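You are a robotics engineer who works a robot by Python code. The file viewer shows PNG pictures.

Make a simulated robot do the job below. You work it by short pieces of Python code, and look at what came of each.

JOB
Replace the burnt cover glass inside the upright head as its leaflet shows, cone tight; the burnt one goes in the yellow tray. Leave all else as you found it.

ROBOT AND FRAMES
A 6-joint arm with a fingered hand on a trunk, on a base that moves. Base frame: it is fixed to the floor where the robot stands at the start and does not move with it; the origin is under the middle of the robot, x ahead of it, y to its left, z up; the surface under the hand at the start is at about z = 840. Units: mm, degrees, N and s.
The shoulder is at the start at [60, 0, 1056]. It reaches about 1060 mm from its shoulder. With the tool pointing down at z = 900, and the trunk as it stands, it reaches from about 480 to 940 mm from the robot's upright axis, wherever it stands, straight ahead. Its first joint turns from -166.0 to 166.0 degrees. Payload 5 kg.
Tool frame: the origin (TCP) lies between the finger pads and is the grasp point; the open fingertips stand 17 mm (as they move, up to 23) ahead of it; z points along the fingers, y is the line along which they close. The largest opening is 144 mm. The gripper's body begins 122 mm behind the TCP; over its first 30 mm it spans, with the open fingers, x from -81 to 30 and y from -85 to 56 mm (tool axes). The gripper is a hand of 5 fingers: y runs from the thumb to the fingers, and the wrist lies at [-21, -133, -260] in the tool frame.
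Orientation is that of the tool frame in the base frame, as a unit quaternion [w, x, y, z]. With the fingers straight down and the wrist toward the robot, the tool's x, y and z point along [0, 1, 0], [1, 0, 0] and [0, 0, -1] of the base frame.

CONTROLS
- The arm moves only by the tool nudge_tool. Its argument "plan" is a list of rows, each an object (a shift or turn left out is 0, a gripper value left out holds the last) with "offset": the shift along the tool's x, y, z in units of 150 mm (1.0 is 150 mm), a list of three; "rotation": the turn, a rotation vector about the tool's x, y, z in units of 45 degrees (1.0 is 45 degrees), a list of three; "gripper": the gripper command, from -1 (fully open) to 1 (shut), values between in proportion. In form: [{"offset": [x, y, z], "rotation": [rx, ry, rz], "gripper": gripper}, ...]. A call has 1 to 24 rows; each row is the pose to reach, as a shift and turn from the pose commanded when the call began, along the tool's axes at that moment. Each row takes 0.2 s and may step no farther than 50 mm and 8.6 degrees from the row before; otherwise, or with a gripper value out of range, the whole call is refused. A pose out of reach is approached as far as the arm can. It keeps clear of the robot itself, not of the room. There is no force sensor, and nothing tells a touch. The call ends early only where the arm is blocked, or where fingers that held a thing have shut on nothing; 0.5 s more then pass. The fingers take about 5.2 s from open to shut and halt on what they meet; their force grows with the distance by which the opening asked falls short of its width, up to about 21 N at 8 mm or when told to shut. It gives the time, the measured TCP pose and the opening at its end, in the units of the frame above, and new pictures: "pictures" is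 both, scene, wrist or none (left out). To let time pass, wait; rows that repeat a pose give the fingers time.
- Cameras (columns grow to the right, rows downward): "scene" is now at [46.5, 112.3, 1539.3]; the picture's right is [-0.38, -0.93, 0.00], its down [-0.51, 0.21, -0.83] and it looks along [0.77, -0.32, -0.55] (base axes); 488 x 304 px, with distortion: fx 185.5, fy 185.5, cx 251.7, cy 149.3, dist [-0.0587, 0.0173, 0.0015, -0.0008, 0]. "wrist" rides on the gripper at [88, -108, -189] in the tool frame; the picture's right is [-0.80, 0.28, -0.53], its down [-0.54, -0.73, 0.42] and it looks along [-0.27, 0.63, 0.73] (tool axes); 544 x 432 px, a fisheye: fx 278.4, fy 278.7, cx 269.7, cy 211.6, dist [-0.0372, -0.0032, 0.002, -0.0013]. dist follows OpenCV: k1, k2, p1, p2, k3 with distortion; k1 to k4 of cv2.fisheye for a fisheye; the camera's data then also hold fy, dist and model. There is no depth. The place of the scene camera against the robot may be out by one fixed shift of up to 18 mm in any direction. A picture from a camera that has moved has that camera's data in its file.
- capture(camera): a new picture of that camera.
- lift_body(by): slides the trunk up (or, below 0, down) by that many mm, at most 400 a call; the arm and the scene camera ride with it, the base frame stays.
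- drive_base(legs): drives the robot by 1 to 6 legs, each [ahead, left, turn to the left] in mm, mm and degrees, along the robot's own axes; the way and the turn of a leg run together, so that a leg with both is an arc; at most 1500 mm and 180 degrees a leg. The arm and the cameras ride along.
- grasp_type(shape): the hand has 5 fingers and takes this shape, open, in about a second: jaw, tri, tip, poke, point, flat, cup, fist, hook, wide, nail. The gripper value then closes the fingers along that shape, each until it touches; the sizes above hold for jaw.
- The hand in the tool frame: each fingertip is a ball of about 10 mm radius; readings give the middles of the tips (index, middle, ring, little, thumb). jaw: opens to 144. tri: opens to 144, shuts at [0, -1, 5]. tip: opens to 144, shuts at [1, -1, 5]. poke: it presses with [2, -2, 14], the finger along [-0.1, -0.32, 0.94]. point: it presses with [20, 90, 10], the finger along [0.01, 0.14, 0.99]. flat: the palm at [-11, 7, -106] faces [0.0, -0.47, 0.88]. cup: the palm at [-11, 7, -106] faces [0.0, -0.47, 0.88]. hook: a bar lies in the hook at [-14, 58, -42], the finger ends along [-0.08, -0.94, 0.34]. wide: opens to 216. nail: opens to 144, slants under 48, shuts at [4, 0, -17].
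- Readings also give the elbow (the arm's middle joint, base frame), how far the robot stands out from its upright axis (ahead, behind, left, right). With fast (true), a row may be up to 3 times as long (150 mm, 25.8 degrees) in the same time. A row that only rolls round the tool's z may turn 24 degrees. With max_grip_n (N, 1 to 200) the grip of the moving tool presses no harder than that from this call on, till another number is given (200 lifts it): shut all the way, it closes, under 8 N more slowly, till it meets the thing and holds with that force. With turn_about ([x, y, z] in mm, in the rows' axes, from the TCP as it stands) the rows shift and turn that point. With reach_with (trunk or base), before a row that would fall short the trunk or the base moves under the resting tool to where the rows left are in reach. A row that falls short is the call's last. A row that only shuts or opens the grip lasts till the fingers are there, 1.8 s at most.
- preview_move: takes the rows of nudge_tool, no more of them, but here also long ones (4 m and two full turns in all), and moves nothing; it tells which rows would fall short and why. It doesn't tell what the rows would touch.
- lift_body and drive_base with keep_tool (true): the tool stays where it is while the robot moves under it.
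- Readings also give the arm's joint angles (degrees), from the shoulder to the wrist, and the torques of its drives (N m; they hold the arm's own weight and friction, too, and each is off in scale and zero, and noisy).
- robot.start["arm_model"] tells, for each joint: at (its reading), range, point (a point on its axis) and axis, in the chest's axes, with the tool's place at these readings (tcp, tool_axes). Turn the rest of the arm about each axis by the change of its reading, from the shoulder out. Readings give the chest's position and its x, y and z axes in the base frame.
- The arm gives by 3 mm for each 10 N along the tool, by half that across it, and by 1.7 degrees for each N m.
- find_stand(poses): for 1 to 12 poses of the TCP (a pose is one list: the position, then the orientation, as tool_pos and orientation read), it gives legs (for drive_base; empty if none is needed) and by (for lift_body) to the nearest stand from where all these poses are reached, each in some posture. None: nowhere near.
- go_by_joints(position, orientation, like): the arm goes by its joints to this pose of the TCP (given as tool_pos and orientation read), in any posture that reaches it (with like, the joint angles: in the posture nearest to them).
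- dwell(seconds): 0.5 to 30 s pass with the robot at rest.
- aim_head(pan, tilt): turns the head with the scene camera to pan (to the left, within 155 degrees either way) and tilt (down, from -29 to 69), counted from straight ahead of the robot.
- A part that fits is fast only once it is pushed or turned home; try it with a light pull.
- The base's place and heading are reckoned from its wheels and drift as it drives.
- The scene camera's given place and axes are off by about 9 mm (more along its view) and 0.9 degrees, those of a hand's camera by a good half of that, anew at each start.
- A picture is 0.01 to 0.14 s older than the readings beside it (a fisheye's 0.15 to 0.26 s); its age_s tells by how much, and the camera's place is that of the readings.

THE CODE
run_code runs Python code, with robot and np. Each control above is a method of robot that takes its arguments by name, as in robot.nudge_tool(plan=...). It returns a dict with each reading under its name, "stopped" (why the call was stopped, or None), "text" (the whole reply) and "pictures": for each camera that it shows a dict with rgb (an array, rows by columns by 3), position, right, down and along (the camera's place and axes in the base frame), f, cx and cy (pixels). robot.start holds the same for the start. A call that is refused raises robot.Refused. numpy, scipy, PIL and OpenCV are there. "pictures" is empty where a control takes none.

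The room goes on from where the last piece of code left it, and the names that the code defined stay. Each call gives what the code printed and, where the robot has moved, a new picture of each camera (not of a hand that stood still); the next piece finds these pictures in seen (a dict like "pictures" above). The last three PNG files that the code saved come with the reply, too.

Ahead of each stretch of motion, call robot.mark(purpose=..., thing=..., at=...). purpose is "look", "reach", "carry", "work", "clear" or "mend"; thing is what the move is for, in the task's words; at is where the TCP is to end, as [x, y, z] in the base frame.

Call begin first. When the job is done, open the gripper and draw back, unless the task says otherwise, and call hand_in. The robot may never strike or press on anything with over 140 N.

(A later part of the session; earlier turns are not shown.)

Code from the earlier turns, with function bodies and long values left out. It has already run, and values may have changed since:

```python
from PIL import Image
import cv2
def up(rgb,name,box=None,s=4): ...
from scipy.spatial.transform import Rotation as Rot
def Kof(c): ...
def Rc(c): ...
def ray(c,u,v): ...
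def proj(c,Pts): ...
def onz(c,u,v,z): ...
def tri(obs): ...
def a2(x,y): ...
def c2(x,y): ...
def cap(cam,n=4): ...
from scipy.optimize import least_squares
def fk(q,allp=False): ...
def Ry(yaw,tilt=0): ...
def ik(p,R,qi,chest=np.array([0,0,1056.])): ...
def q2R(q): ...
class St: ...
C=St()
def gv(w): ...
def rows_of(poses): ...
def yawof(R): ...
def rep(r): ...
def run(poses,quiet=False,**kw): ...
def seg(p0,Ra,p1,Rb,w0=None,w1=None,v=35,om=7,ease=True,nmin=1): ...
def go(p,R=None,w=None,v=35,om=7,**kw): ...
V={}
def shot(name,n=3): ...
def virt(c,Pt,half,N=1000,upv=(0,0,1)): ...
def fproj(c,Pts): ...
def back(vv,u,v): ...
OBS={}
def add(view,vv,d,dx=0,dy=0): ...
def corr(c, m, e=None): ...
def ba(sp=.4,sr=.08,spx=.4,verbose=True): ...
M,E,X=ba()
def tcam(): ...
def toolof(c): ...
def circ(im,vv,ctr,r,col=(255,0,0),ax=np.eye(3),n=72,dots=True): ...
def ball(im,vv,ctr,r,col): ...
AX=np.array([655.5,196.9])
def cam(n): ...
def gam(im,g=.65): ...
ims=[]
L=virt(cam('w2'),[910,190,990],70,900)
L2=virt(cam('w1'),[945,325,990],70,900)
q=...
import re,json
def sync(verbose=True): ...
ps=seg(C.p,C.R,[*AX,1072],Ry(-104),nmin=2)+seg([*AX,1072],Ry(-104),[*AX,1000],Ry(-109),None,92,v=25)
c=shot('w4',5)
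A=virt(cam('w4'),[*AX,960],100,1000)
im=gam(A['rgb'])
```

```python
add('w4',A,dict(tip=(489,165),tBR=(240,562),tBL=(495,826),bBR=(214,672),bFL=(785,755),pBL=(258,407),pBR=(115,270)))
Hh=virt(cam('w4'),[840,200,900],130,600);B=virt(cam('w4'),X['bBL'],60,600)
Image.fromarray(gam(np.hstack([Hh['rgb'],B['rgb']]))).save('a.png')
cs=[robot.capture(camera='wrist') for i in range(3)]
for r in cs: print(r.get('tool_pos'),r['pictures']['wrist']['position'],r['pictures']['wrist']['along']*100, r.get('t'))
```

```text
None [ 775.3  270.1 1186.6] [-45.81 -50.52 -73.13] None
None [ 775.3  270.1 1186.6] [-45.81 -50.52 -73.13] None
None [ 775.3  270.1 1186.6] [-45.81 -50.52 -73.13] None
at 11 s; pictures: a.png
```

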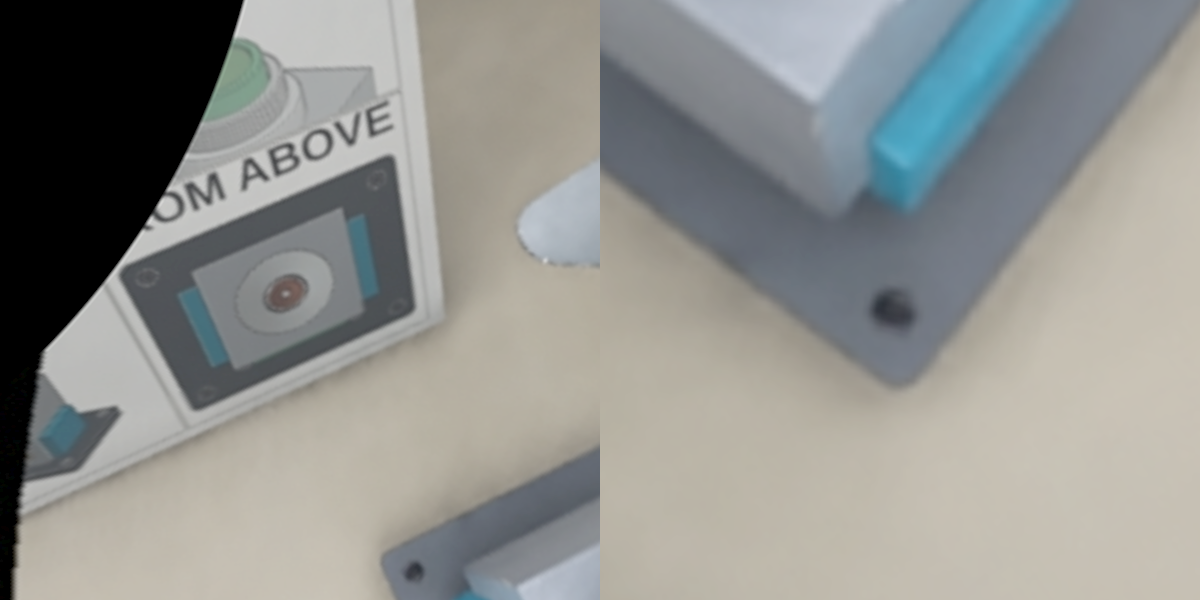

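```python
add('w4',Hh,dict(lc=(286,293),l1=(117,269),l2=(394,151),l3=(417,311),l4=(194,413)))
add('w4',B,dict(bBL=(893,309)),600)
M,E,X=ba(sp=.8,sr=.15)
print(np.mean([X[k] for k in('tFL','tFR','tBR','tBL')],0),np.mean([X[k] for k in('bFL','bFR','bBR','bBL')],0))
print('mount in tool',tcam()[1]@M[:3])
```

```text
mount [-0.53 -6.57  2.6   0.32  0.06 -0.3 ] sd [2.43 2.47 3.14 0.2  0.17 0.23]
w0 [-0.49 -0.5  -0.21 -0.08  0.02  0.04] ({'l2': [0.6, -0.6]}, 0.24)
w1 [ 0.5   0.65 -0.19  0.04  0.05 -0.  ] ({'tBR': [-0.3, -0.8]}, 0.25)
w2 [ 0.42 -0.14 -1.14  0.09 -0.04  0.01] ({}, 0.21)
w3 [ 0.06 -0.49  0.11 -0.12  0.01 -0.1 ] ({}, 0.13)
w4 [-0.49  0.51  1.86 -0.04  0.08  0.1 ] ({}, 0.15)
tip [ 653.97  197.8  1051.43] [1.29 1.39 4.42]
tFL [629.72 249.54 929.17] [1.62 1.79 4.87]
tFR [603.97 171.92 930.28] [1.46 1.44 4.82]
tBR [679.01 147.2  929.54] [1.14 1.25 4.85]
bFL [628.29 273.21 844.99] [1.76 1.97 5.18]
bFR [588.8  153.34 846.14] [1.63 1.56 5.37]
bBR [680.22 122.82 845.62] [1.16 1.26 5.16]
s1 [603.9  176.46 922.74] [1.6  1.5  5.01]
s2 [603.81 176.79 889.39] [1.63 1.57 5.19]
s3 [626.68 244.83 922.53] [1.8  1.91 5.23]
tBL [704.89 225.1  928.35] [1.37 1.63 5.16]
bBL [719.55 242.96 847.16] [1.5  1.81 5.82]
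pBL [595.15  80.65 839.01] [1.31 1.27 5.1 ]
pBR [570.06   4.7  839.18] [1.32 1.29 5.09]
pFR [487.93  30.61 839.61] [1.7  1.54 5.06]
pFL [513.45 107.44 839.56] [1.71 1.55 5.08]
gl [544.05  55.   846.89] [1.48 1.37 5.04]
lc [847.59 204.28 893.36] [1.63 1.74 5.22]
l1 [888.99 254.05 935.58] [2.05 2.09 5.18]
l2 [852.08 139.09 934.96] [1.5  1.47 4.97]
l3 [805.4  154.03 851.48] [1.35 1.46 5.3 ]
l4 [843.29 270.05 852.56] [1.86 2.14 5.57]
[654.4  198.44 929.34] [654.21 198.08 845.98]
mount in tool [ 3.29  6.25 -0.6 ]
at 11 s; pictures: none, as the robot has not moved
```

```python
TIPS=[(V['w4']['tips'][0],back(A,241,283)),(V['w4']['tips'][1],back(A,344,221))]
def toolcam(m):
    t,R=tcam();c=dict(V['w0']);c['position']=t;c['right'],c['down'],c['along']=R.T
    return corr(c,m)
def fuse(n):
    # nominal camera pose from camera reading and tool reading, averaged
    c=V[n]
    if 'raw' not in c: c['raw']=(c['position'].copy(),Rc(c).copy())
    return c
def ba(sp=.7,sr=.12,spx=.35,verbose=True,show=None):
    names=[k for k,o in OBS.items() if len(o)>1];vs=sorted({n for k in names for n in OBS[k]})
    X0=np.array([tri([(V[n],*uv) for n,uv in OBS[k].items()])[0] for k in names])
    t,Rt=tcam();c0=dict(V['w0']);c0['position']=t;c0['right'],c0['down'],c0['along']=Rt.T
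    # second, independent reading of each view's pose: the tool reading
    E2=np.array([np.r_[V[n]['tp']+V[n]['tR']@t-V[n]['position'],np.degrees(Rot.from_matrix(V[n]['tR']@Rt@Rc(V[n]).T).as_rotvec())] for n in vs])*.5
    II={n:[i for i,k in enumerate(names) if n in OBS[k]] for n in vs};UV={n:np.array([OBS[names[i]][n] for i in II[n]]) for n in vs}
    def res(x,det=False):
        m=x[:6];E=x[6:6+6*len(vs)].reshape(-1,6);X=x[6+6*len(vs):].reshape(-1,3)
        rt=fproj(corr(c0,m),np.array([a for a,b in TIPS]))-np.array([b for a,b in TIPS])
        out=[m[:3]/4,m[3:]/.4,((E-E2)[:,:3]/sp).ravel(),((E-E2)[:,3:]/sr).ravel(),rt.ravel()/1.0];D={'tips':rt}
        for j,n in enumerate(vs):
            r=fproj(corr(V[n],m,E[j]),X[II[n]])-UV[n];out.append(r.ravel()/spx)
            if det: D[n]={names[i]:np.round(rr,1).tolist() for i,rr in zip(II[n],r) if np.linalg.norm(rr)>.7},round(float(np.sqrt((r**2).mean())),2)
        return D if det else np.concatenate(out)
    s=least_squares(res,np.r_[np.zeros(6+6*len(vs)),X0.ravel()],loss='soft_l1',f_scale=2)
    cov=np.linalg.inv(s.jac.T@s.jac);sd=np.sqrt(np.diag(cov))
    m=s.x[:6];E=dict(zip(vs,s.x[6:6+6*len(vs)].reshape(-1,6)));X=dict(zip(names,s.x[6+6*len(vs):].reshape(-1,3)))
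    if verbose:
        print('mount',m,'sd',sd[:6],'in tool',Rt@m[:3]);D=res(s.x,True);print(D['tips'])
        for j,n in enumerate(vs): print(n,E[n],2*E2[j],D[n])
        for i,k in enumerate(names):
            if show is None or k in show: print(k,X[k],sd[6+6*len(vs)+3*i:][:3])
        print(np.mean([X[k] for k in('tFL','tFR','tBR','tBL')],0),np.mean([X[k] for k in('bFL','bFR','bBR','bBL')],0))
    return m,E,X
M,E,X=ba()
```

```text
mount [ 2.61 -9.63 -0.1   0.34  0.07 -0.31] sd [0.96 1.15 2.01 0.18 0.15 0.2 ] in tool [ 3.16  7.67 -5.55]
[[ 0.2   0.93]
 [ 0.3  -0.91]]
w0 [-0.46 -0.79 -0.88  0.01  0.01  0.06] [-0.19 -0.94 -1.56  0.06 -0.01  0.07] ({'l2': [0.6, -0.6]}, 0.23)
w1 [ 0.54  0.77 -0.18 -0.01  0.12 -0.01] [ 0.45  0.99 -0.19 -0.02  0.14  0.04] ({'tBR': [-0.2, -0.7]}, 0.25)
w2 [ 0.49 -0.33 -1.14  0.12  0.    0.01] [ 0.25 -1.28  1.11 -0.    0.08  0.  ] ({}, 0.21)
w3 [ 0.53 -0.22 -0.14 -0.17  0.03 -0.12] [ 1.37  1.05 -0.75 -0.15 -0.   -0.16] ({}, 0.12)
w4 [-0.55  0.46  2.23 -0.05  0.03  0.11] [-0.81  0.12  1.41 -0.01 -0.02  0.05] ({}, 0.15)
tip [ 654.32  196.79 1057.6 ] [0.96 1.01 1.53]
tFL [630.11 248.19 935.78] [1.24 1.29 1.85]
tFR [604.47 170.92 936.84] [1.05 1.12 1.87]
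tBR [679.15 146.37 936.25] [0.88 0.94 1.82]
bFL [628.63 271.68 852.03] [1.37 1.41 2.06]
bFR [589.36 152.41 853.07] [1.18 1.25 2.51]
bBR [680.33 122.03 852.67] [0.89 0.97 2.04]
s1 [604.51 175.53 929.1 ] [1.17 1.18 2.24]
s2 [604.36 175.81 896.01] [1.21 1.23 2.39]
s3 [627.11 243.57 929.08] [1.41 1.45 2.52]
tBL [704.9  223.88 935.25] [1.13 1.14 2.27]
bBL [719.44 241.6  854.2 ] [1.25 1.27 3.05]
pBL [595.66  80.02 846.02] [0.89 1.04 1.98]
pBR [570.69   4.37 846.18] [0.89 1.09 2.01]
pFR [488.89  30.14 846.64] [1.1  1.33 2.01]
pFL [514.32 106.66 846.57] [1.12 1.31 2.01]
gl [544.78  54.46 853.88] [0.97 1.16 1.96]
lc [846.79 203.16 900.27] [1.38 1.25 2.27]
l1 [887.93 252.69 942.31] [1.73 1.48 2.37]
l2 [851.27 138.35 941.69] [1.26 1.14 2.07]
l3 [804.85 153.14 858.58] [1.14 1.08 2.26]
l4 [842.49 268.56 859.68] [1.6  1.49 2.68]
[654.66 197.34 936.03] [654.44 196.93 853.  ]
at 11 s; pictures: none, as the robot has not moved
```

```python
AX=np.array([654.5,197.0]);C.W=142.
robot.mark(purpose="reach",thing="cone",at=[*AX,966])
ps=seg(C.p,C.R,[*AX,966],Ry(-110),None,80,v=12)
ps+=[(ps[-1][0],ps[-1][1],0)]*2
r=run(ps,max_grip_n=200)
c=shot('w5',4);print(toolof(c)[0],c['tips'])
def view(n,ctr,half=100,N=1000,marks=True,g=.65):
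    vv=virt(cam(n),ctr,half,N);im=gam(vv['rgb'],g)
    if marks:
        for k in X: cv2.circle(im,tuple(np.clip(np.round(fproj(vv,X[k])[0]),-9999,9999).astype(int).tolist()),3,(0,255,0),1)
    return vv,im
A,im=view('w5',[*AX,975],110);Image.fromarray(im).save('a.png')
```

```text
t 14.7 pos [654.0, 196.7, 964.7] cmd [654.5 197.  966. ] yaw -110.0 roterr [ 0.    0.   -0.04] w 46.2 stopped None
   q [-27.9, 48.1, 0.0, 52.3, -76.3, 136.5, 85.0] tq [1.53, -32.98, -0.66, -13.46, -1.34, -0.65, -0.18] chest [1.9, 1.0, 1054.8]
[654.33 196.8  965.63] [[ 12.8  32.2   6.1]
 [-11.8  33.4   5.7]
 [-35.6  -9.3 -89.3]
 [-51.9  -8.9 -96.9]
 [  0.7 -37.8   4. ]]
at 15 s; pictures: scene, wrist, a.png
```

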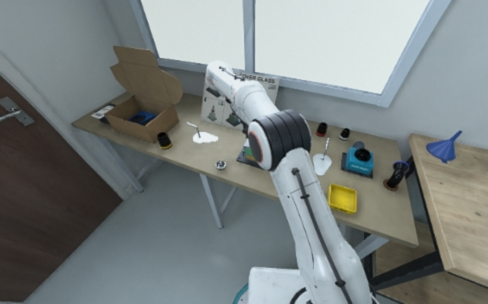

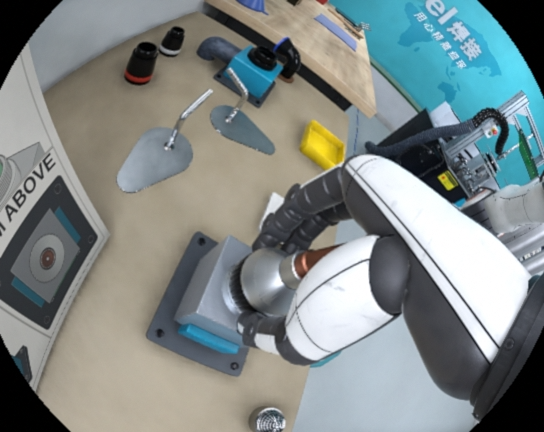

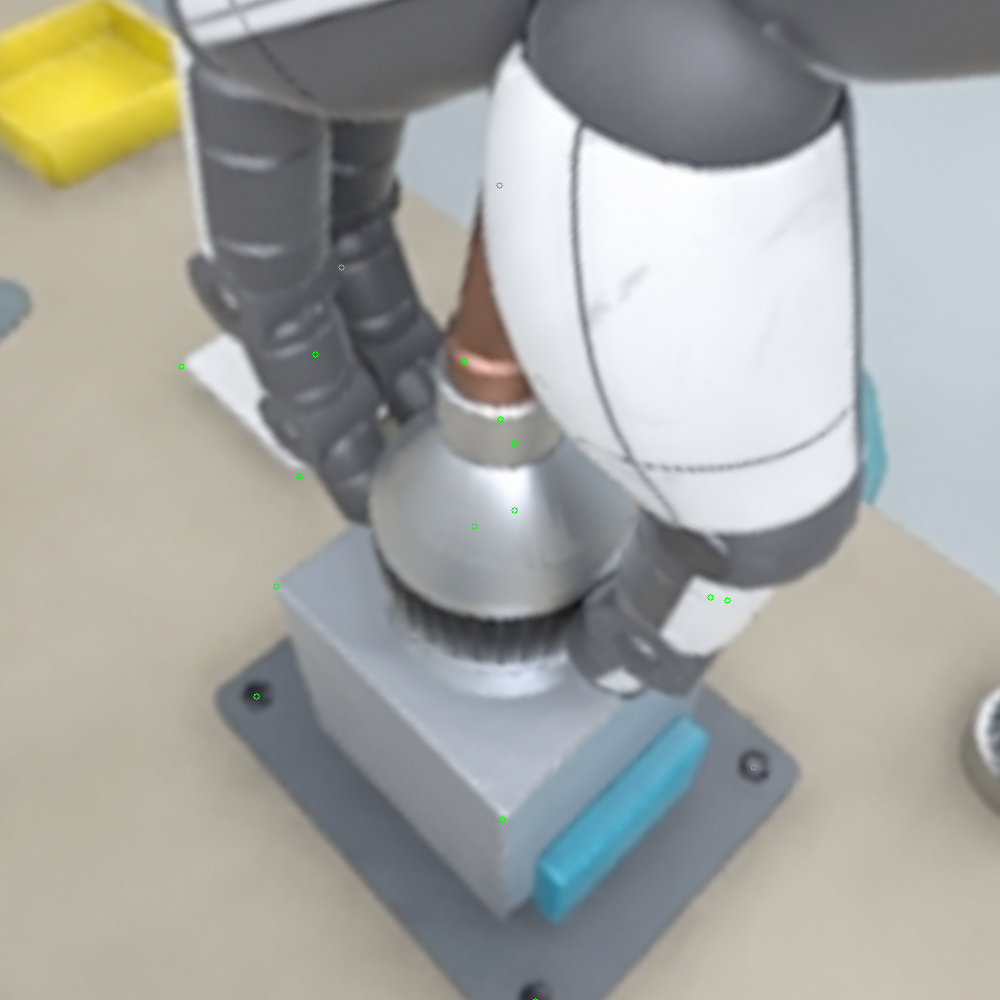

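```python
add('w5',A,dict(tBR=(276,588),tBL=(503,820),bBR=(258,694),bFL=(754,766)))
def turn(y0,y1,z0,z1,ax=None,step=10,off=(0,0),w=None):
    ax=AX if ax is None else ax
    n=int(np.ceil(abs(y1-y0)/step))+1;wts=np.ones(n);wts[0]=wts[-1]=.5;ss=np.cumsum(wts)/wts.sum();out=[]
    for s in ss:
        R=Ry(y0+(y1-y0)*s);out.append((np.array([*ax,z0+(z1-z0)*s])-R@[off[0],off[1],0],R,w))
    return out
robot.mark(purpose="work",thing="cone",at=[*AX,968])
r=run(turn(-110,-50,966,966.5,step=7.5))
c=shot('w6',4);print(toolof(c)[0],c['tips'])
A,im=view('w6',[*AX,975],110);Image.fromarray(im).save('a.png')
def tview(n,ctr=(0,0,5),half=50,N=600,g=.65):
    c=toolcam(M);c['rgb']=V[n]['rgb'];vv=virt(c,ctr,half,N,(0,0,-1));return vv,gam(vv['rgb'],g)
Image.fromarray(np.hstack([tview(n,N=800)[1] for n in('w5','w6')])).save('b.png')
```

```text
t 16.9 pos [654.2, 196.6, 965.0] cmd [654.5 197.  966.5] yaw -49.7 roterr [-0.07 -0.15  0.35] w 46.1 stopped None
   q [-30.1, 23.7, 0.0, 91.2, -62.6, 75.9, 76.8] tq [-0.19, -27.35, 0.4, -13.22, -0.75, -0.07, -0.4] chest [1.8, 0.6, 1054.8]
[654.05 196.87 965.84] [[ 12.4  33.1   6.1]
 [-11.8  33.4   5.7]
 [-35.7  -7.3 -92.8]
 [-52.7  -8.1 -99.7]
 [  0.7 -36.7   3.9]]
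at 17 s; pictures: scene, wrist, a.png, b.png
```

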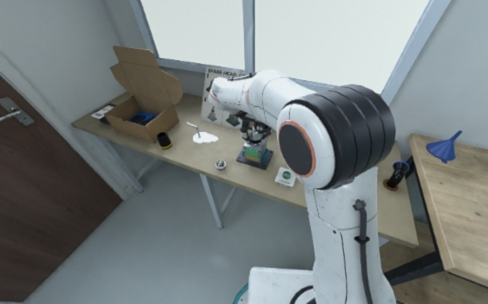

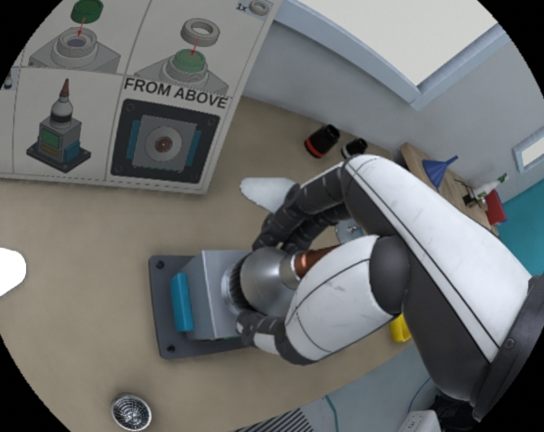

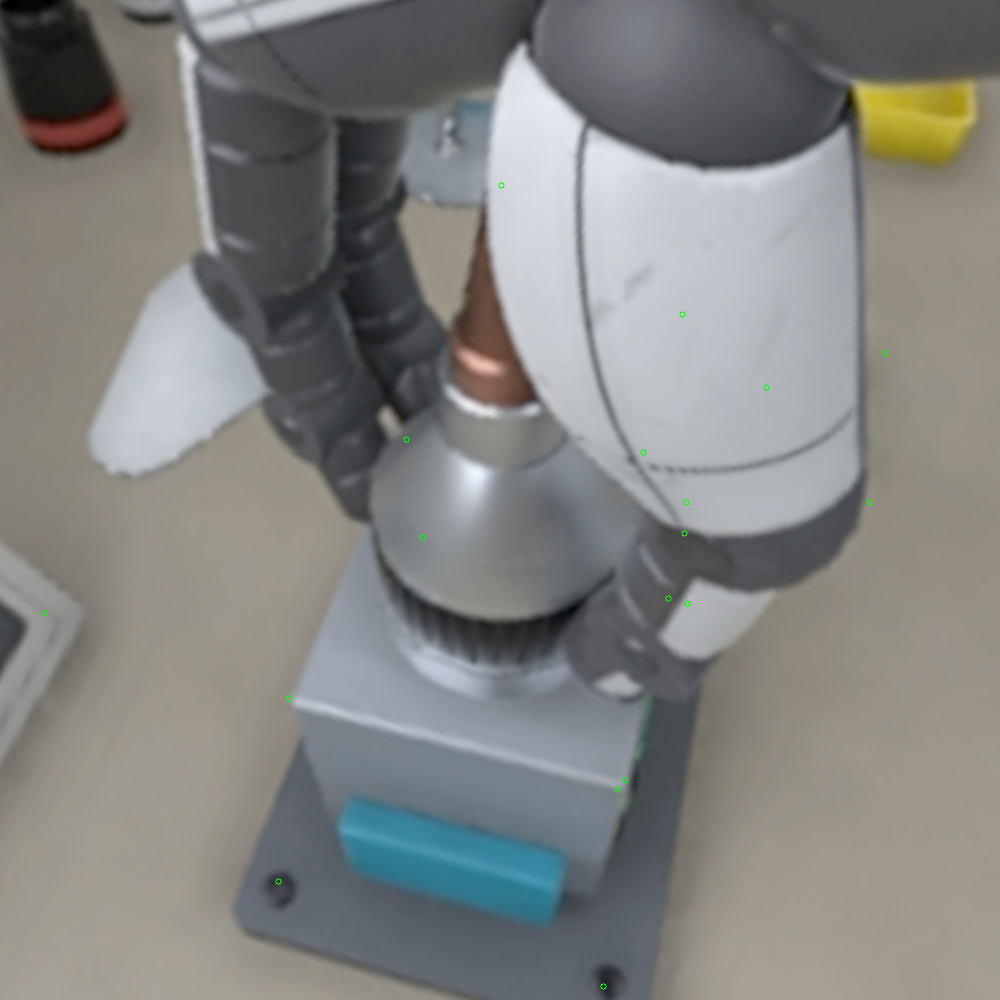

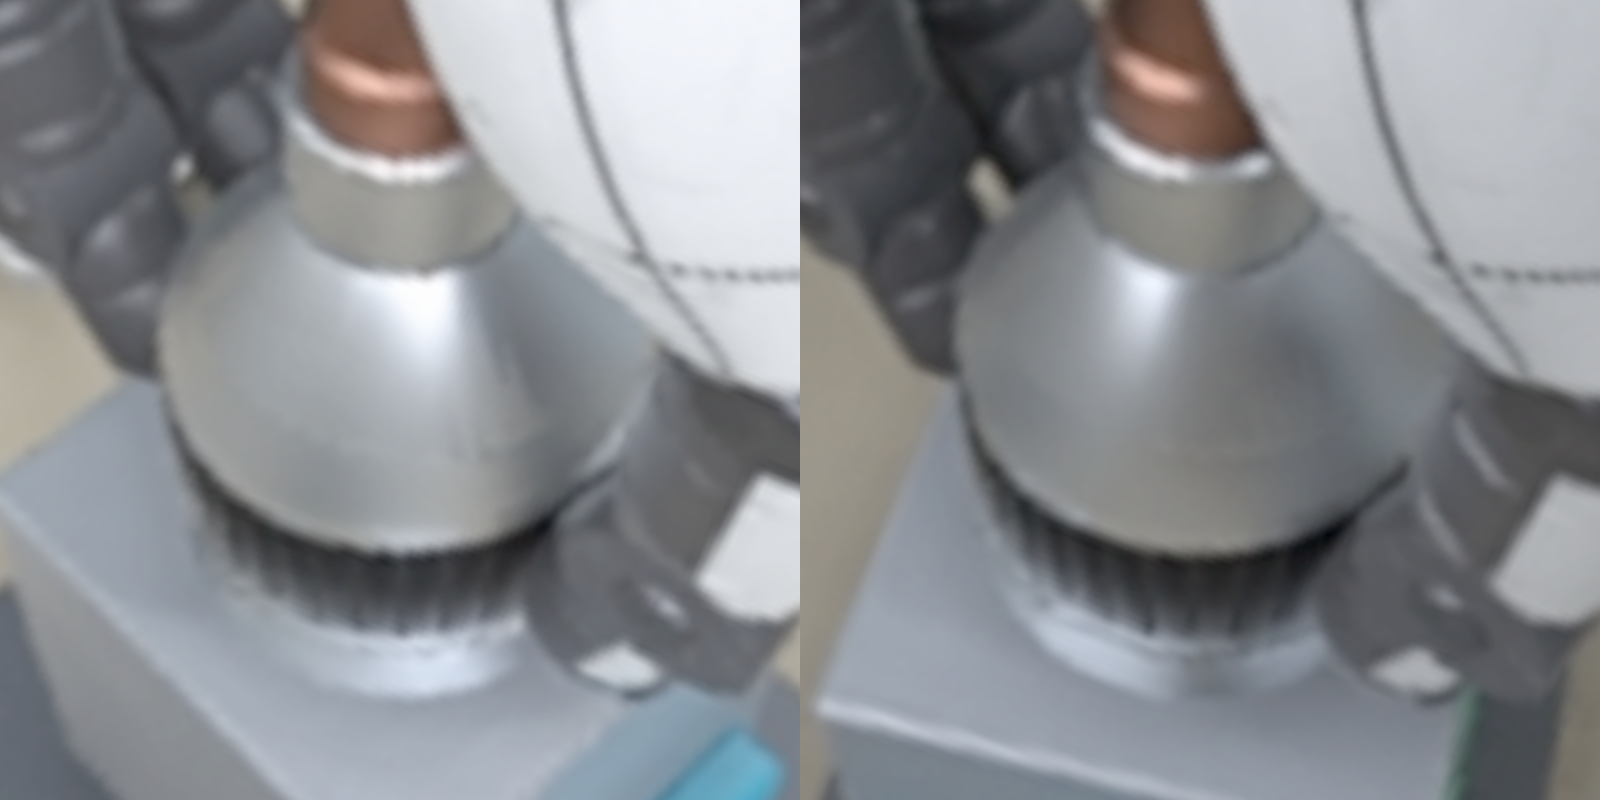

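```python
add('w6',A,dict(tBL=(289,703),tFL=(625,789),bBL=(279,888),bFL=(607,982)))
r=run(turn(-50,35,966.5,967.3,step=7))
c=shot('w7',4);print(toolof(c)[0],c['tips'][[0,1,4]])
if not r['stopped']:
    r=run(turn(35,125,967.3,968.2,step=9))
    c=shot('w8',4);print(toolof(c)[0],c['tips'][[0,1,4]])
A,im=view('w7',[*AX,920],110,900);B,im2=view('w8',[*AX,920],110,900);Image.fromarray(np.hstack([im,im2])).save('a.png')
Image.fromarray(np.hstack([tview(n,N=800)[1] for n in('w7','w8')])).save('b.png')
up(gam(V['w6']['rgb']),'c.png',(0,0,280,200),5)
```

```text
t 19.9 pos [655.0, 198.2, 966.1] cmd [654.5 197.  967.3] yaw 34.8 roterr [-0.06 -0.36 -0.18] w 45.3 stopped None
   q [-11.8, 14.5, 0.0, 103.9, 19.5, 34.3, -52.8] tq [3.36, -26.08, 0.14, -15.76, 0.69, -1.0, -0.26] chest [1.9, 0.7, 1054.8]
[655.2  197.04 966.78] [[ 12.4  33.1   6.1]
 [-12.9  33.    5.8]
 [  0.  -37.    4.5]]
t 22.5 pos [654.7, 198.2, 966.4] cmd [654.5 197.  968.2] yaw 125.2 roterr [-0.04 -0.25  0.17] w 46.1 stopped None
   q [-8.3, 46.3, 0.0, 55.1, -7.2, 118.0, -158.4] tq [2.56, -35.44, 0.47, -14.14, 1.78, 1.57, 0.05] chest [2.7, 1.9, 1056.1]
[655.41 198.35 966.6 ] [[ 12.4  33.1   6.1]
 [-12.4  33.4   4.9]
 [  0.  -37.    4.5]]
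at 22 s; pictures: scene, wrist, a.png, b.png, c.png
```

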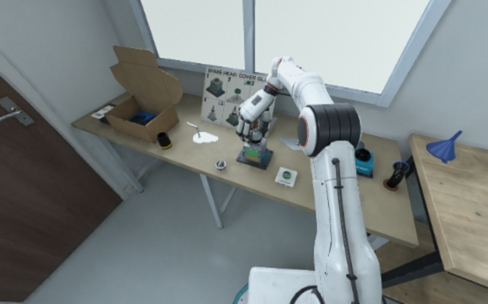

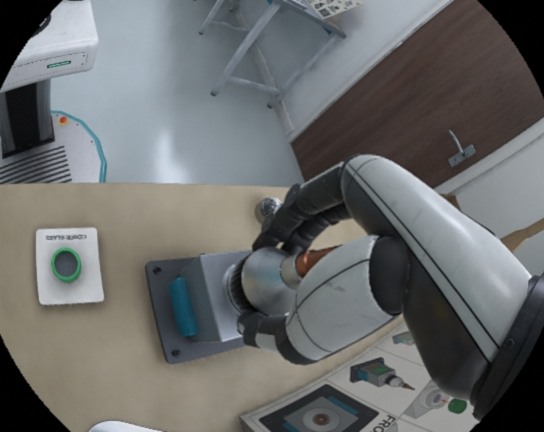

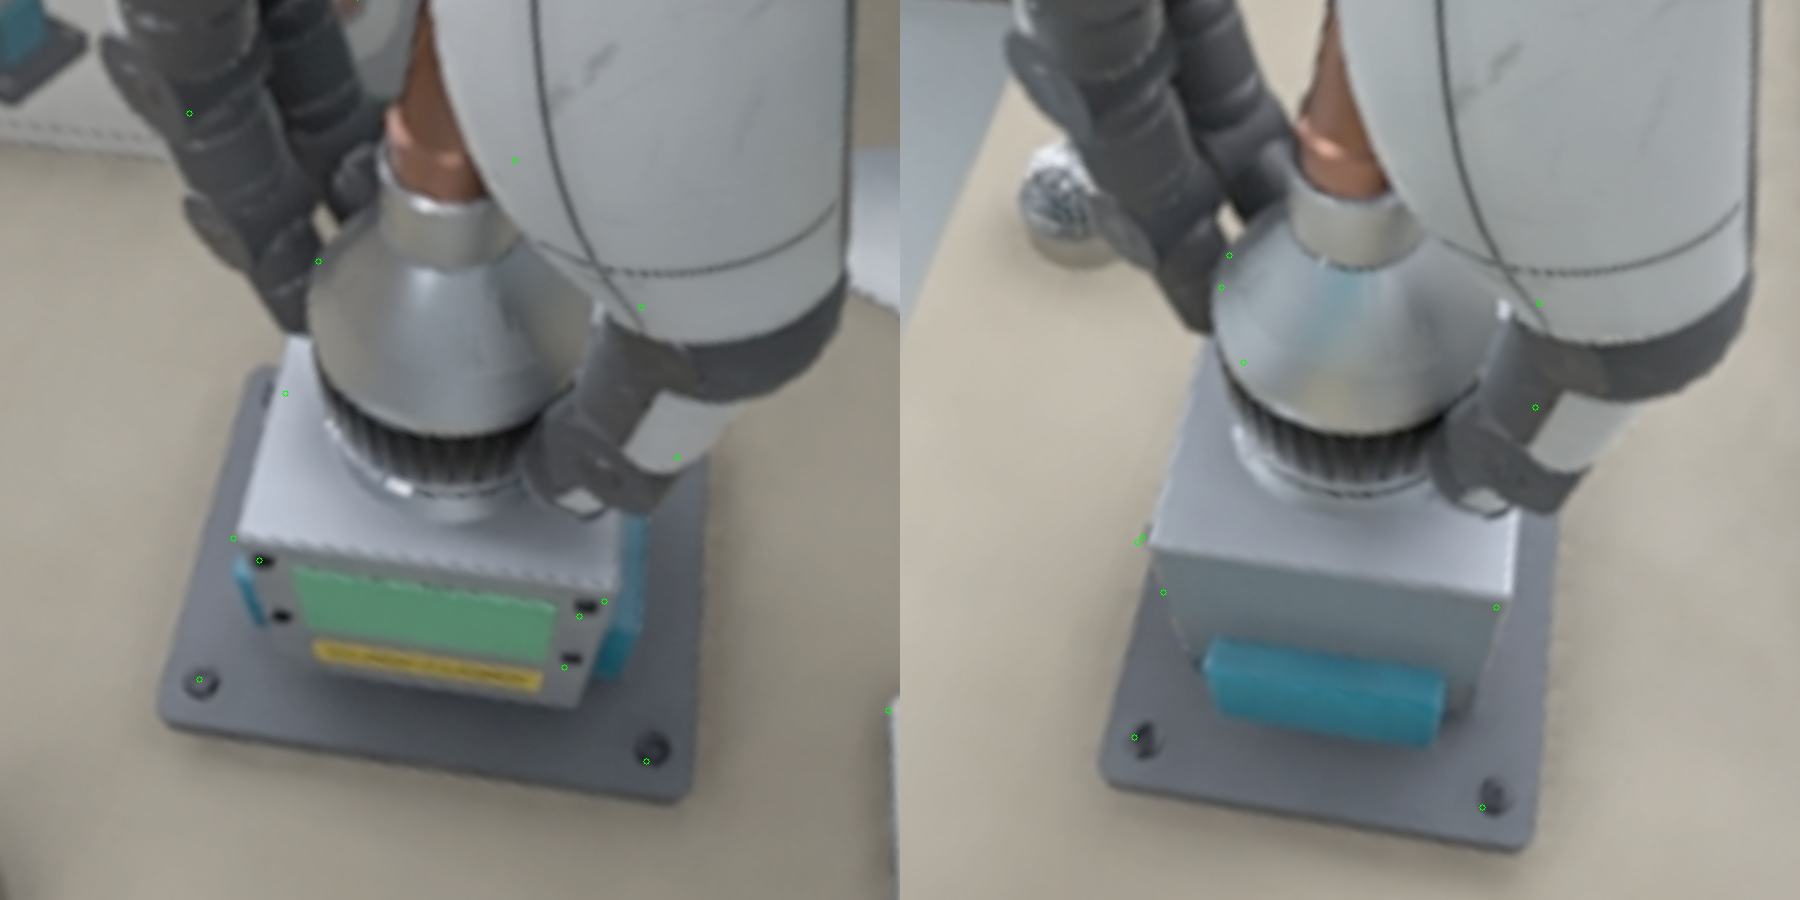

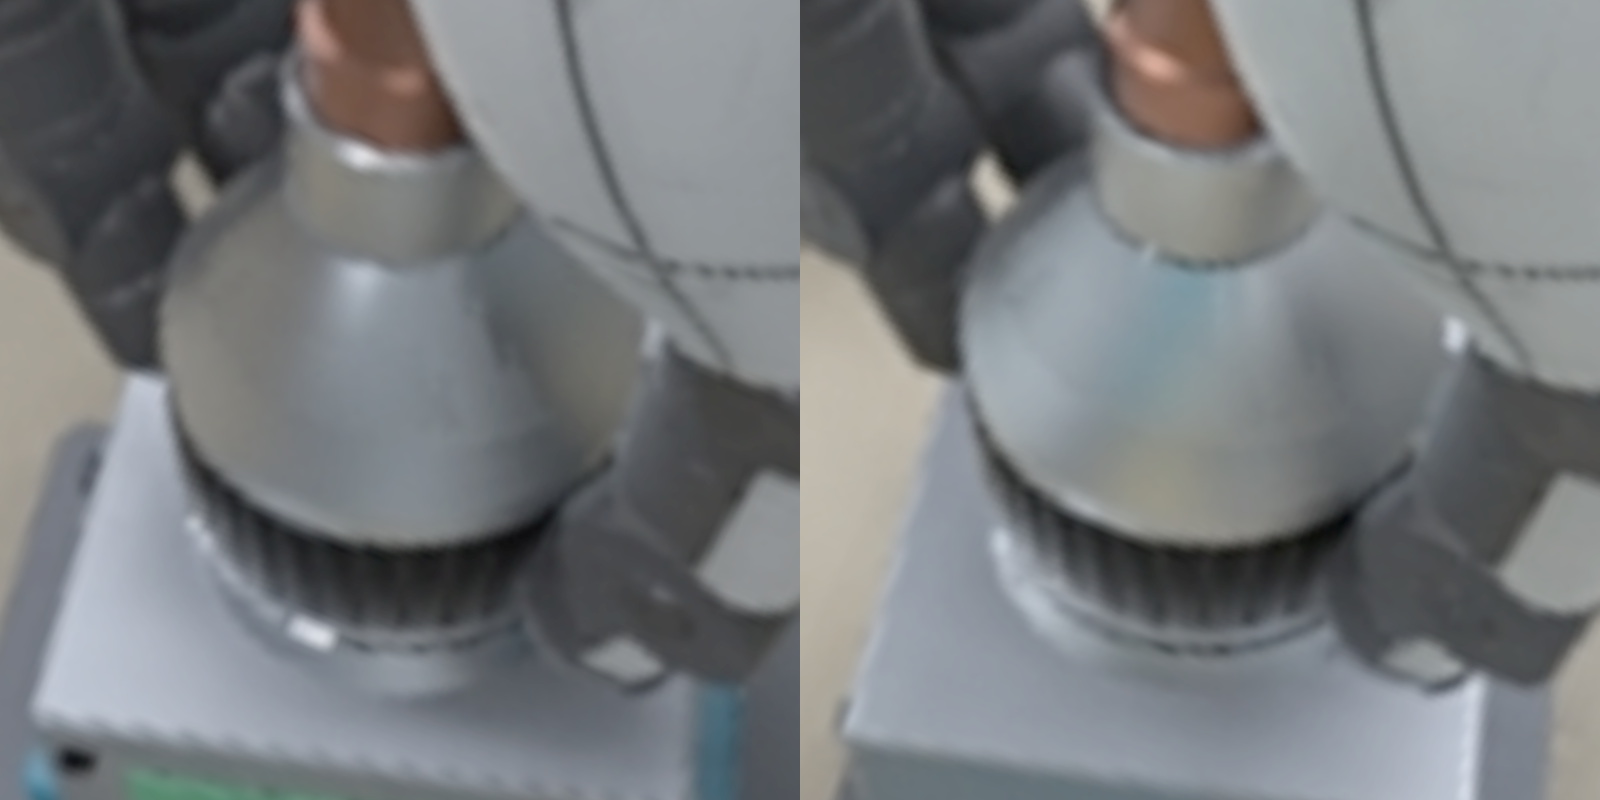

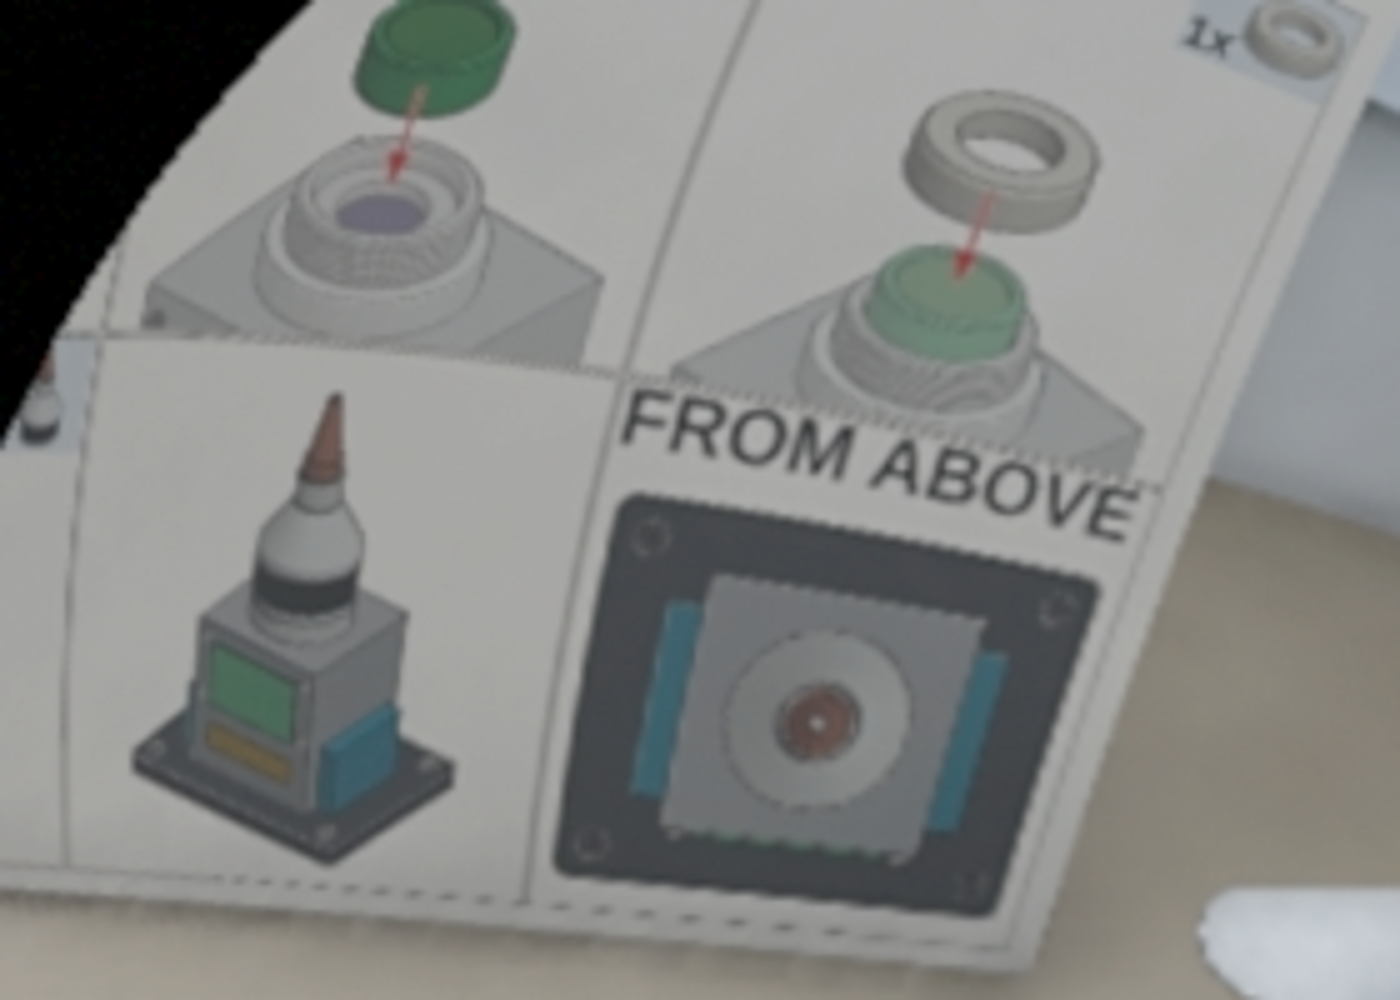

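```python
add('w7',A,dict(tFL=(236,538),tFR=(618,591),bFL=(201,683),bFR=(652,749),s3=(262,561),s4=(281,616),s1=(586,606),s2=(570,658)))
add('w8',B,dict(tFR=(1149,545),tBR=(1513,597),bFR=(1143,740),bBR=(1493,797)),900)
G={n:virt(cam(n),[544,55,846],80,600,(1,0,0)) for n in ('w7','w8')}
H={n:virt(cam(n),[846,203,900],130,600) for n in ('w5','w6','w7','w8')}
Image.fromarray(np.hstack([G['w7']['rgb'],G['w8']['rgb']])).save('a.png')
Image.fromarray(gam(np.vstack([np.hstack([H['w5']['rgb'],H['w6']['rgb']]),np.hstack([H['w7']['rgb'],H['w8']['rgb']])]))).save('b.png')
up(gam(V['w7']['rgb']),'c.png',None,2.5)
```

```text
at 22 s; pictures: a.png, b.png, c.png
```

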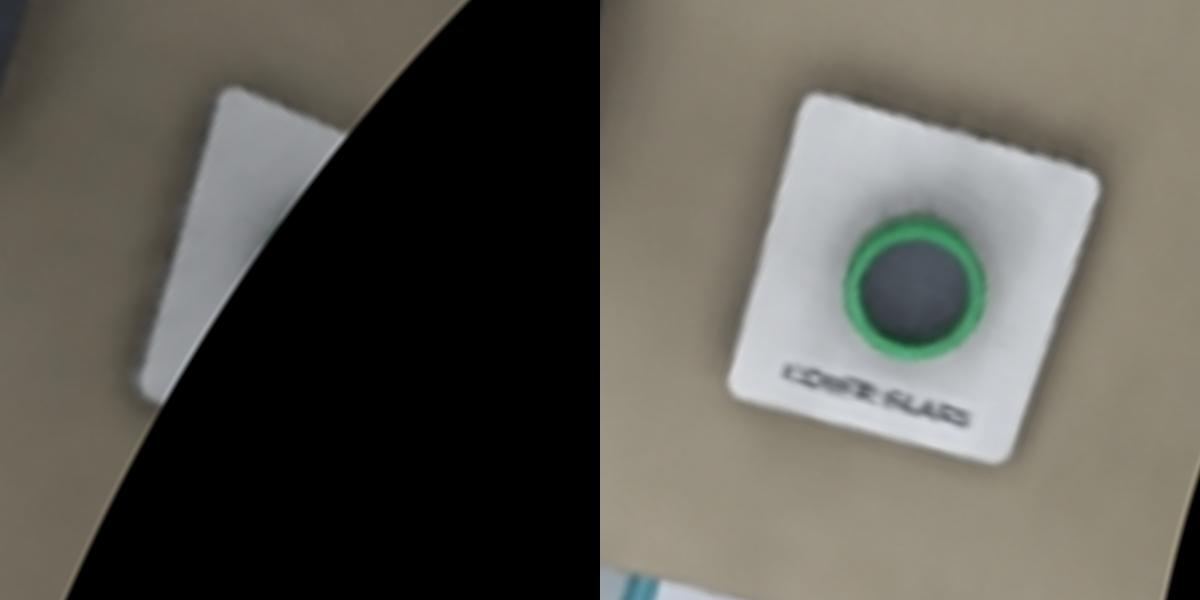

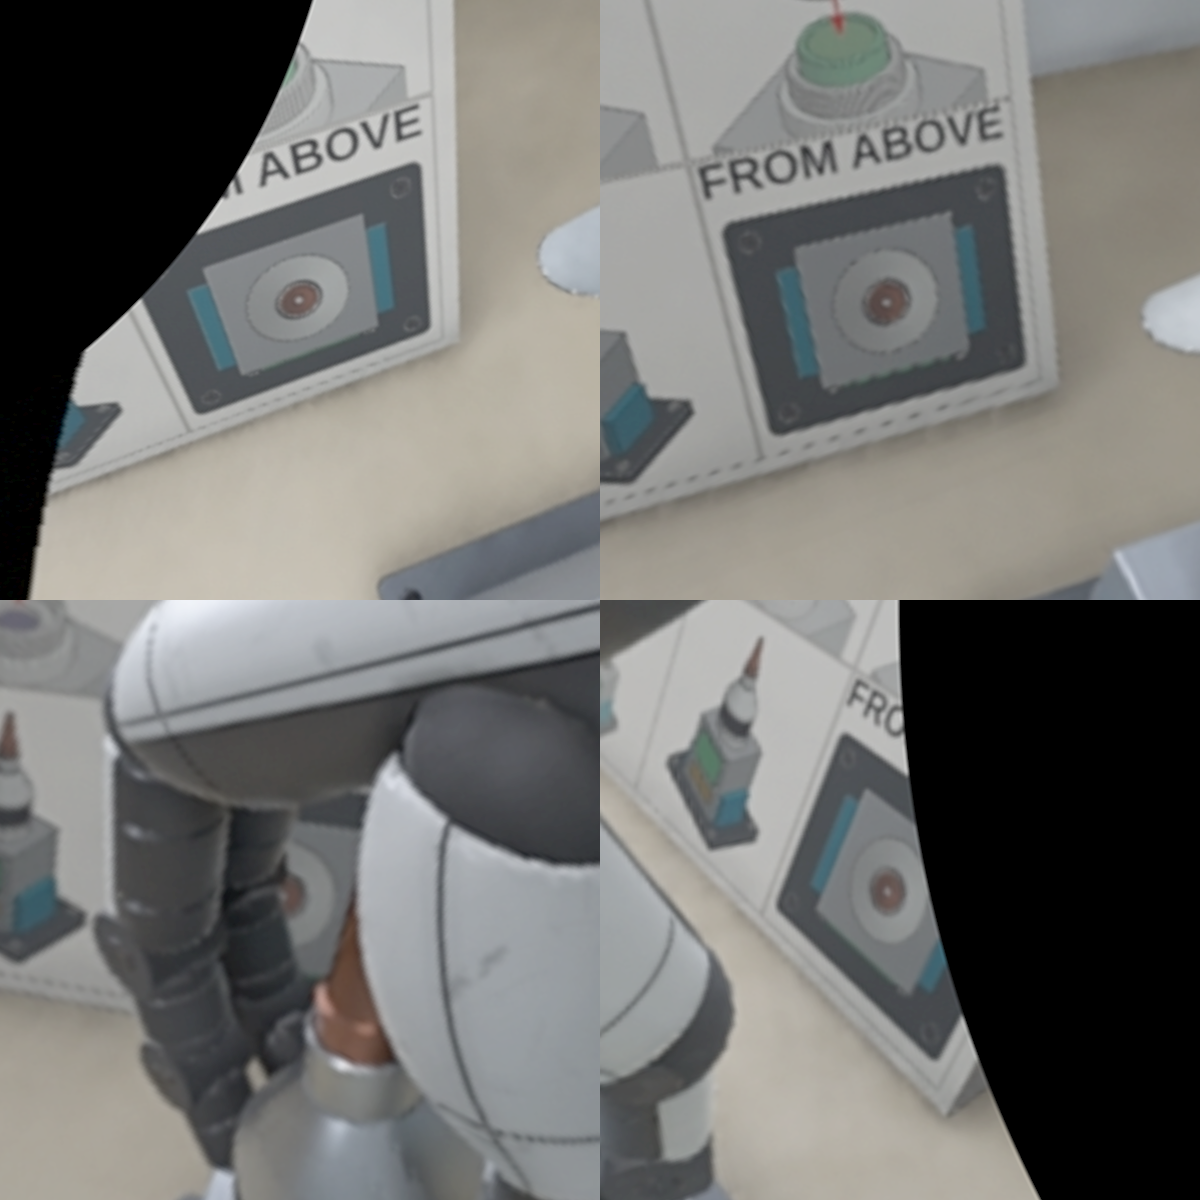

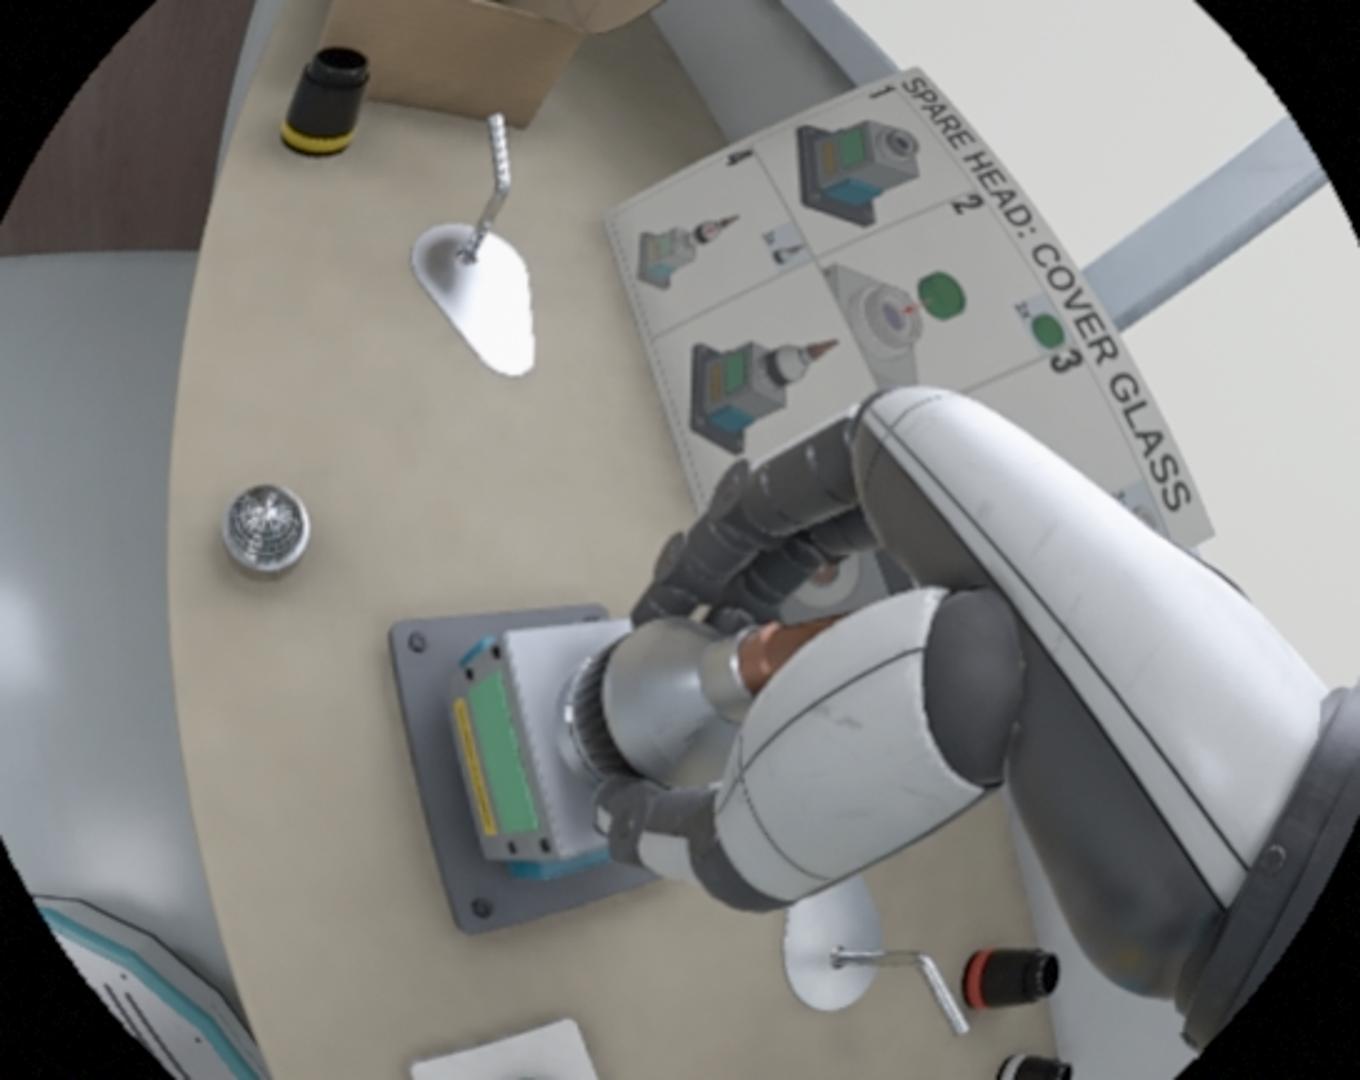

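```python
add('w7',G['w7'],dict(pBL=(222,81)))
add('w8',G['w8'],dict(pBL=(806,89),pBR=(1105,174),pFR=(1008,468),pFL=(724,397),gl=(915,288)),600)
add('w5',H['w5'],dict(lc=(298,300),l2=(421,159),l3=(433,334),l4=(196,416)))
add('w6',H['w6'],dict(lc=(886,302),l1=(720,223),l2=(1005,163),l3=(1029,366),l4=(771,438)),600)
add('w8',H['w8'],dict(lc=(887,891),l1=(842,730),l3=(936,1064),l4=(774,921)),600,600)
M,E,X=ba()
print([np.linalg.norm(X[a]-X[b]).round(1) for a,b in (('tFL','tFR'),('tBL','tBR'),('tFL','tBL'),('tFR','tBR'),('pBL','pBR'),('pBL','pFL'))])
```

```text
mount [  1.28 -11.64   1.25   0.1    0.23  -0.22] sd [0.79 0.81 1.2  0.12 0.11 0.13] in tool [ 4.96  9.59 -4.7 ]
[[0.57 1.9 ]
 [0.7  0.01]]
w0 [-0.39 -0.51 -0.48  0.05  0.01  0.21] [-0.37 -1.02 -1.14  0.01  0.01  0.11] ({'l2': [0.6, -0.6]}, 0.25)
w1 [ 0.37  0.26  0.   -0.03  0.14  0.14] [ 0.26  0.96  0.23 -0.06  0.18  0.08] ({'tFL': [-0.8, 0.2], 'tBR': [-0.2, -1.0], 'l4': [0.0, 1.1]}, 0.33)
w2 [ 0.04 -0.37 -0.89  0.14  0.05  0.2 ] [ 0.11 -1.16  1.53 -0.    0.13  0.04] ({'tFR': [0.0, -0.8]}, 0.22)
w3 [ 0.69  0.49  0.09 -0.17  0.07  0.05] [ 1.34  1.25 -0.34 -0.11  0.04 -0.12] ({}, 0.18)
w4 [-0.54  1.4   2.59 -0.06  0.08  0.28] [-0.83  0.31  1.82  0.03  0.02  0.09] ({'pBR': [-0.0, -0.7]}, 0.23)
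w5 [-0.23  0.6   0.55  0.02 -0.05  0.19] [-0.58 -0.05 -0.54  0.01 -0.05 -0.07] ({'l3': [-1.1, -0.7]}, 0.37)
w6 [ 1.34 -1.72 -1.04  0.04 -0.04 -1.22] [-0.14 -0.74 -0.42  0.12 -0.02 -0.01] ({'l1': [0.7, 0.3]}, 0.33)
w7 [ 0.07  0.64 -0.53  0.09  0.01 -0.99] [-0.44  0.87 -0.83  0.17 -0.08 -0.14] ({'tFR': [-0.1, -1.2], 'bFL': [0.7, 0.2], 'pBL': [-0.6, 0.7]}, 0.41)
w8 [-2.92 -0.8  -0.27  0.05  0.01 -1.75] [-0.47 -0.29 -0.29  0.04  0.07  0.01] ({'tBR': [-0.2, -0.7], 'l4': [4.4, 1.0]}, 0.91)
tip [ 655.37  196.08 1057.82] [0.51 0.48 1.28]
tFL [630.51 247.78 936.13] [0.61 0.55 1.41]
tFR [605.58 169.93 937.38] [0.55 0.49 1.38]
tBR [680.18 146.04 936.97] [0.49 0.46 1.35]
bFL [629.21 270.85 852.84] [0.68 0.6  1.53]
bFR [590.38 151.96 854.58] [0.57 0.54 1.6 ]
bBR [680.63 121.96 853.86] [0.53 0.51 1.48]
s1 [605.48 175.06 929.96] [0.69 0.51 1.67]
s2 [605.36 175.41 896.72] [0.7  0.53 1.78]
s3 [628.08 243.51 928.22] [0.94 0.66 2.1 ]
s4 [628.67 243.84 892.41] [1.78 0.88 4.82]
tBL [705.33 222.91 934.61] [0.56 0.55 1.52]
bBL [719.7  240.83 854.28] [0.63 0.63 1.96]
pBL [596.45  80.14 847.62] [0.56 0.57 1.5 ]
pBR [571.3    4.54 847.19] [0.66 0.69 1.56]
pFR [490.    30.36 847.67] [0.72 0.78 1.57]
pFL [515.11 106.66 848.13] [0.66 0.68 1.58]
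gl [545.39  54.61 855.29] [0.62 0.66 1.55]
lc [846.84 202.55 900.35] [0.81 0.76 1.51]
l1 [888.1  251.82 942.25] [1.01 0.91 1.51]
l2 [851.06 137.61 941.98] [0.82 0.82 1.51]
l3 [804.39 152.79 859.95] [0.71 0.67 1.55]
l4 [843.21 267.58 857.14] [0.91 0.83 1.82]
[655.4  196.66 936.27] [654.98 196.4  853.89]
[np.float64(81.8), np.float64(80.9), np.float64(78.9), np.float64(78.3), np.float64(79.7), np.float64(85.6)]
at 22 s; pictures: none, as the robot has not moved
```

```python
from scipy.ndimage import gaussian_filter
def hp(n,ctr=(0,0,-8),half=36,N=700):
    vv,im=tview(n,ctr,half,N);g=vv['rgb'].astype(float).mean(2);h=(gaussian_filter(g,2)-gaussian_filter(g,14))/(gaussian_filter(g,14)+10)
    return np.clip(128+h*2500,0,255).astype(np.uint8)
Image.fromarray(np.vstack([np.hstack([hp('w5'),hp('w6')]),np.hstack([hp('w7'),hp('w8')])])).save('a.png')
```

```text
at 22 s; pictures: a.png
```

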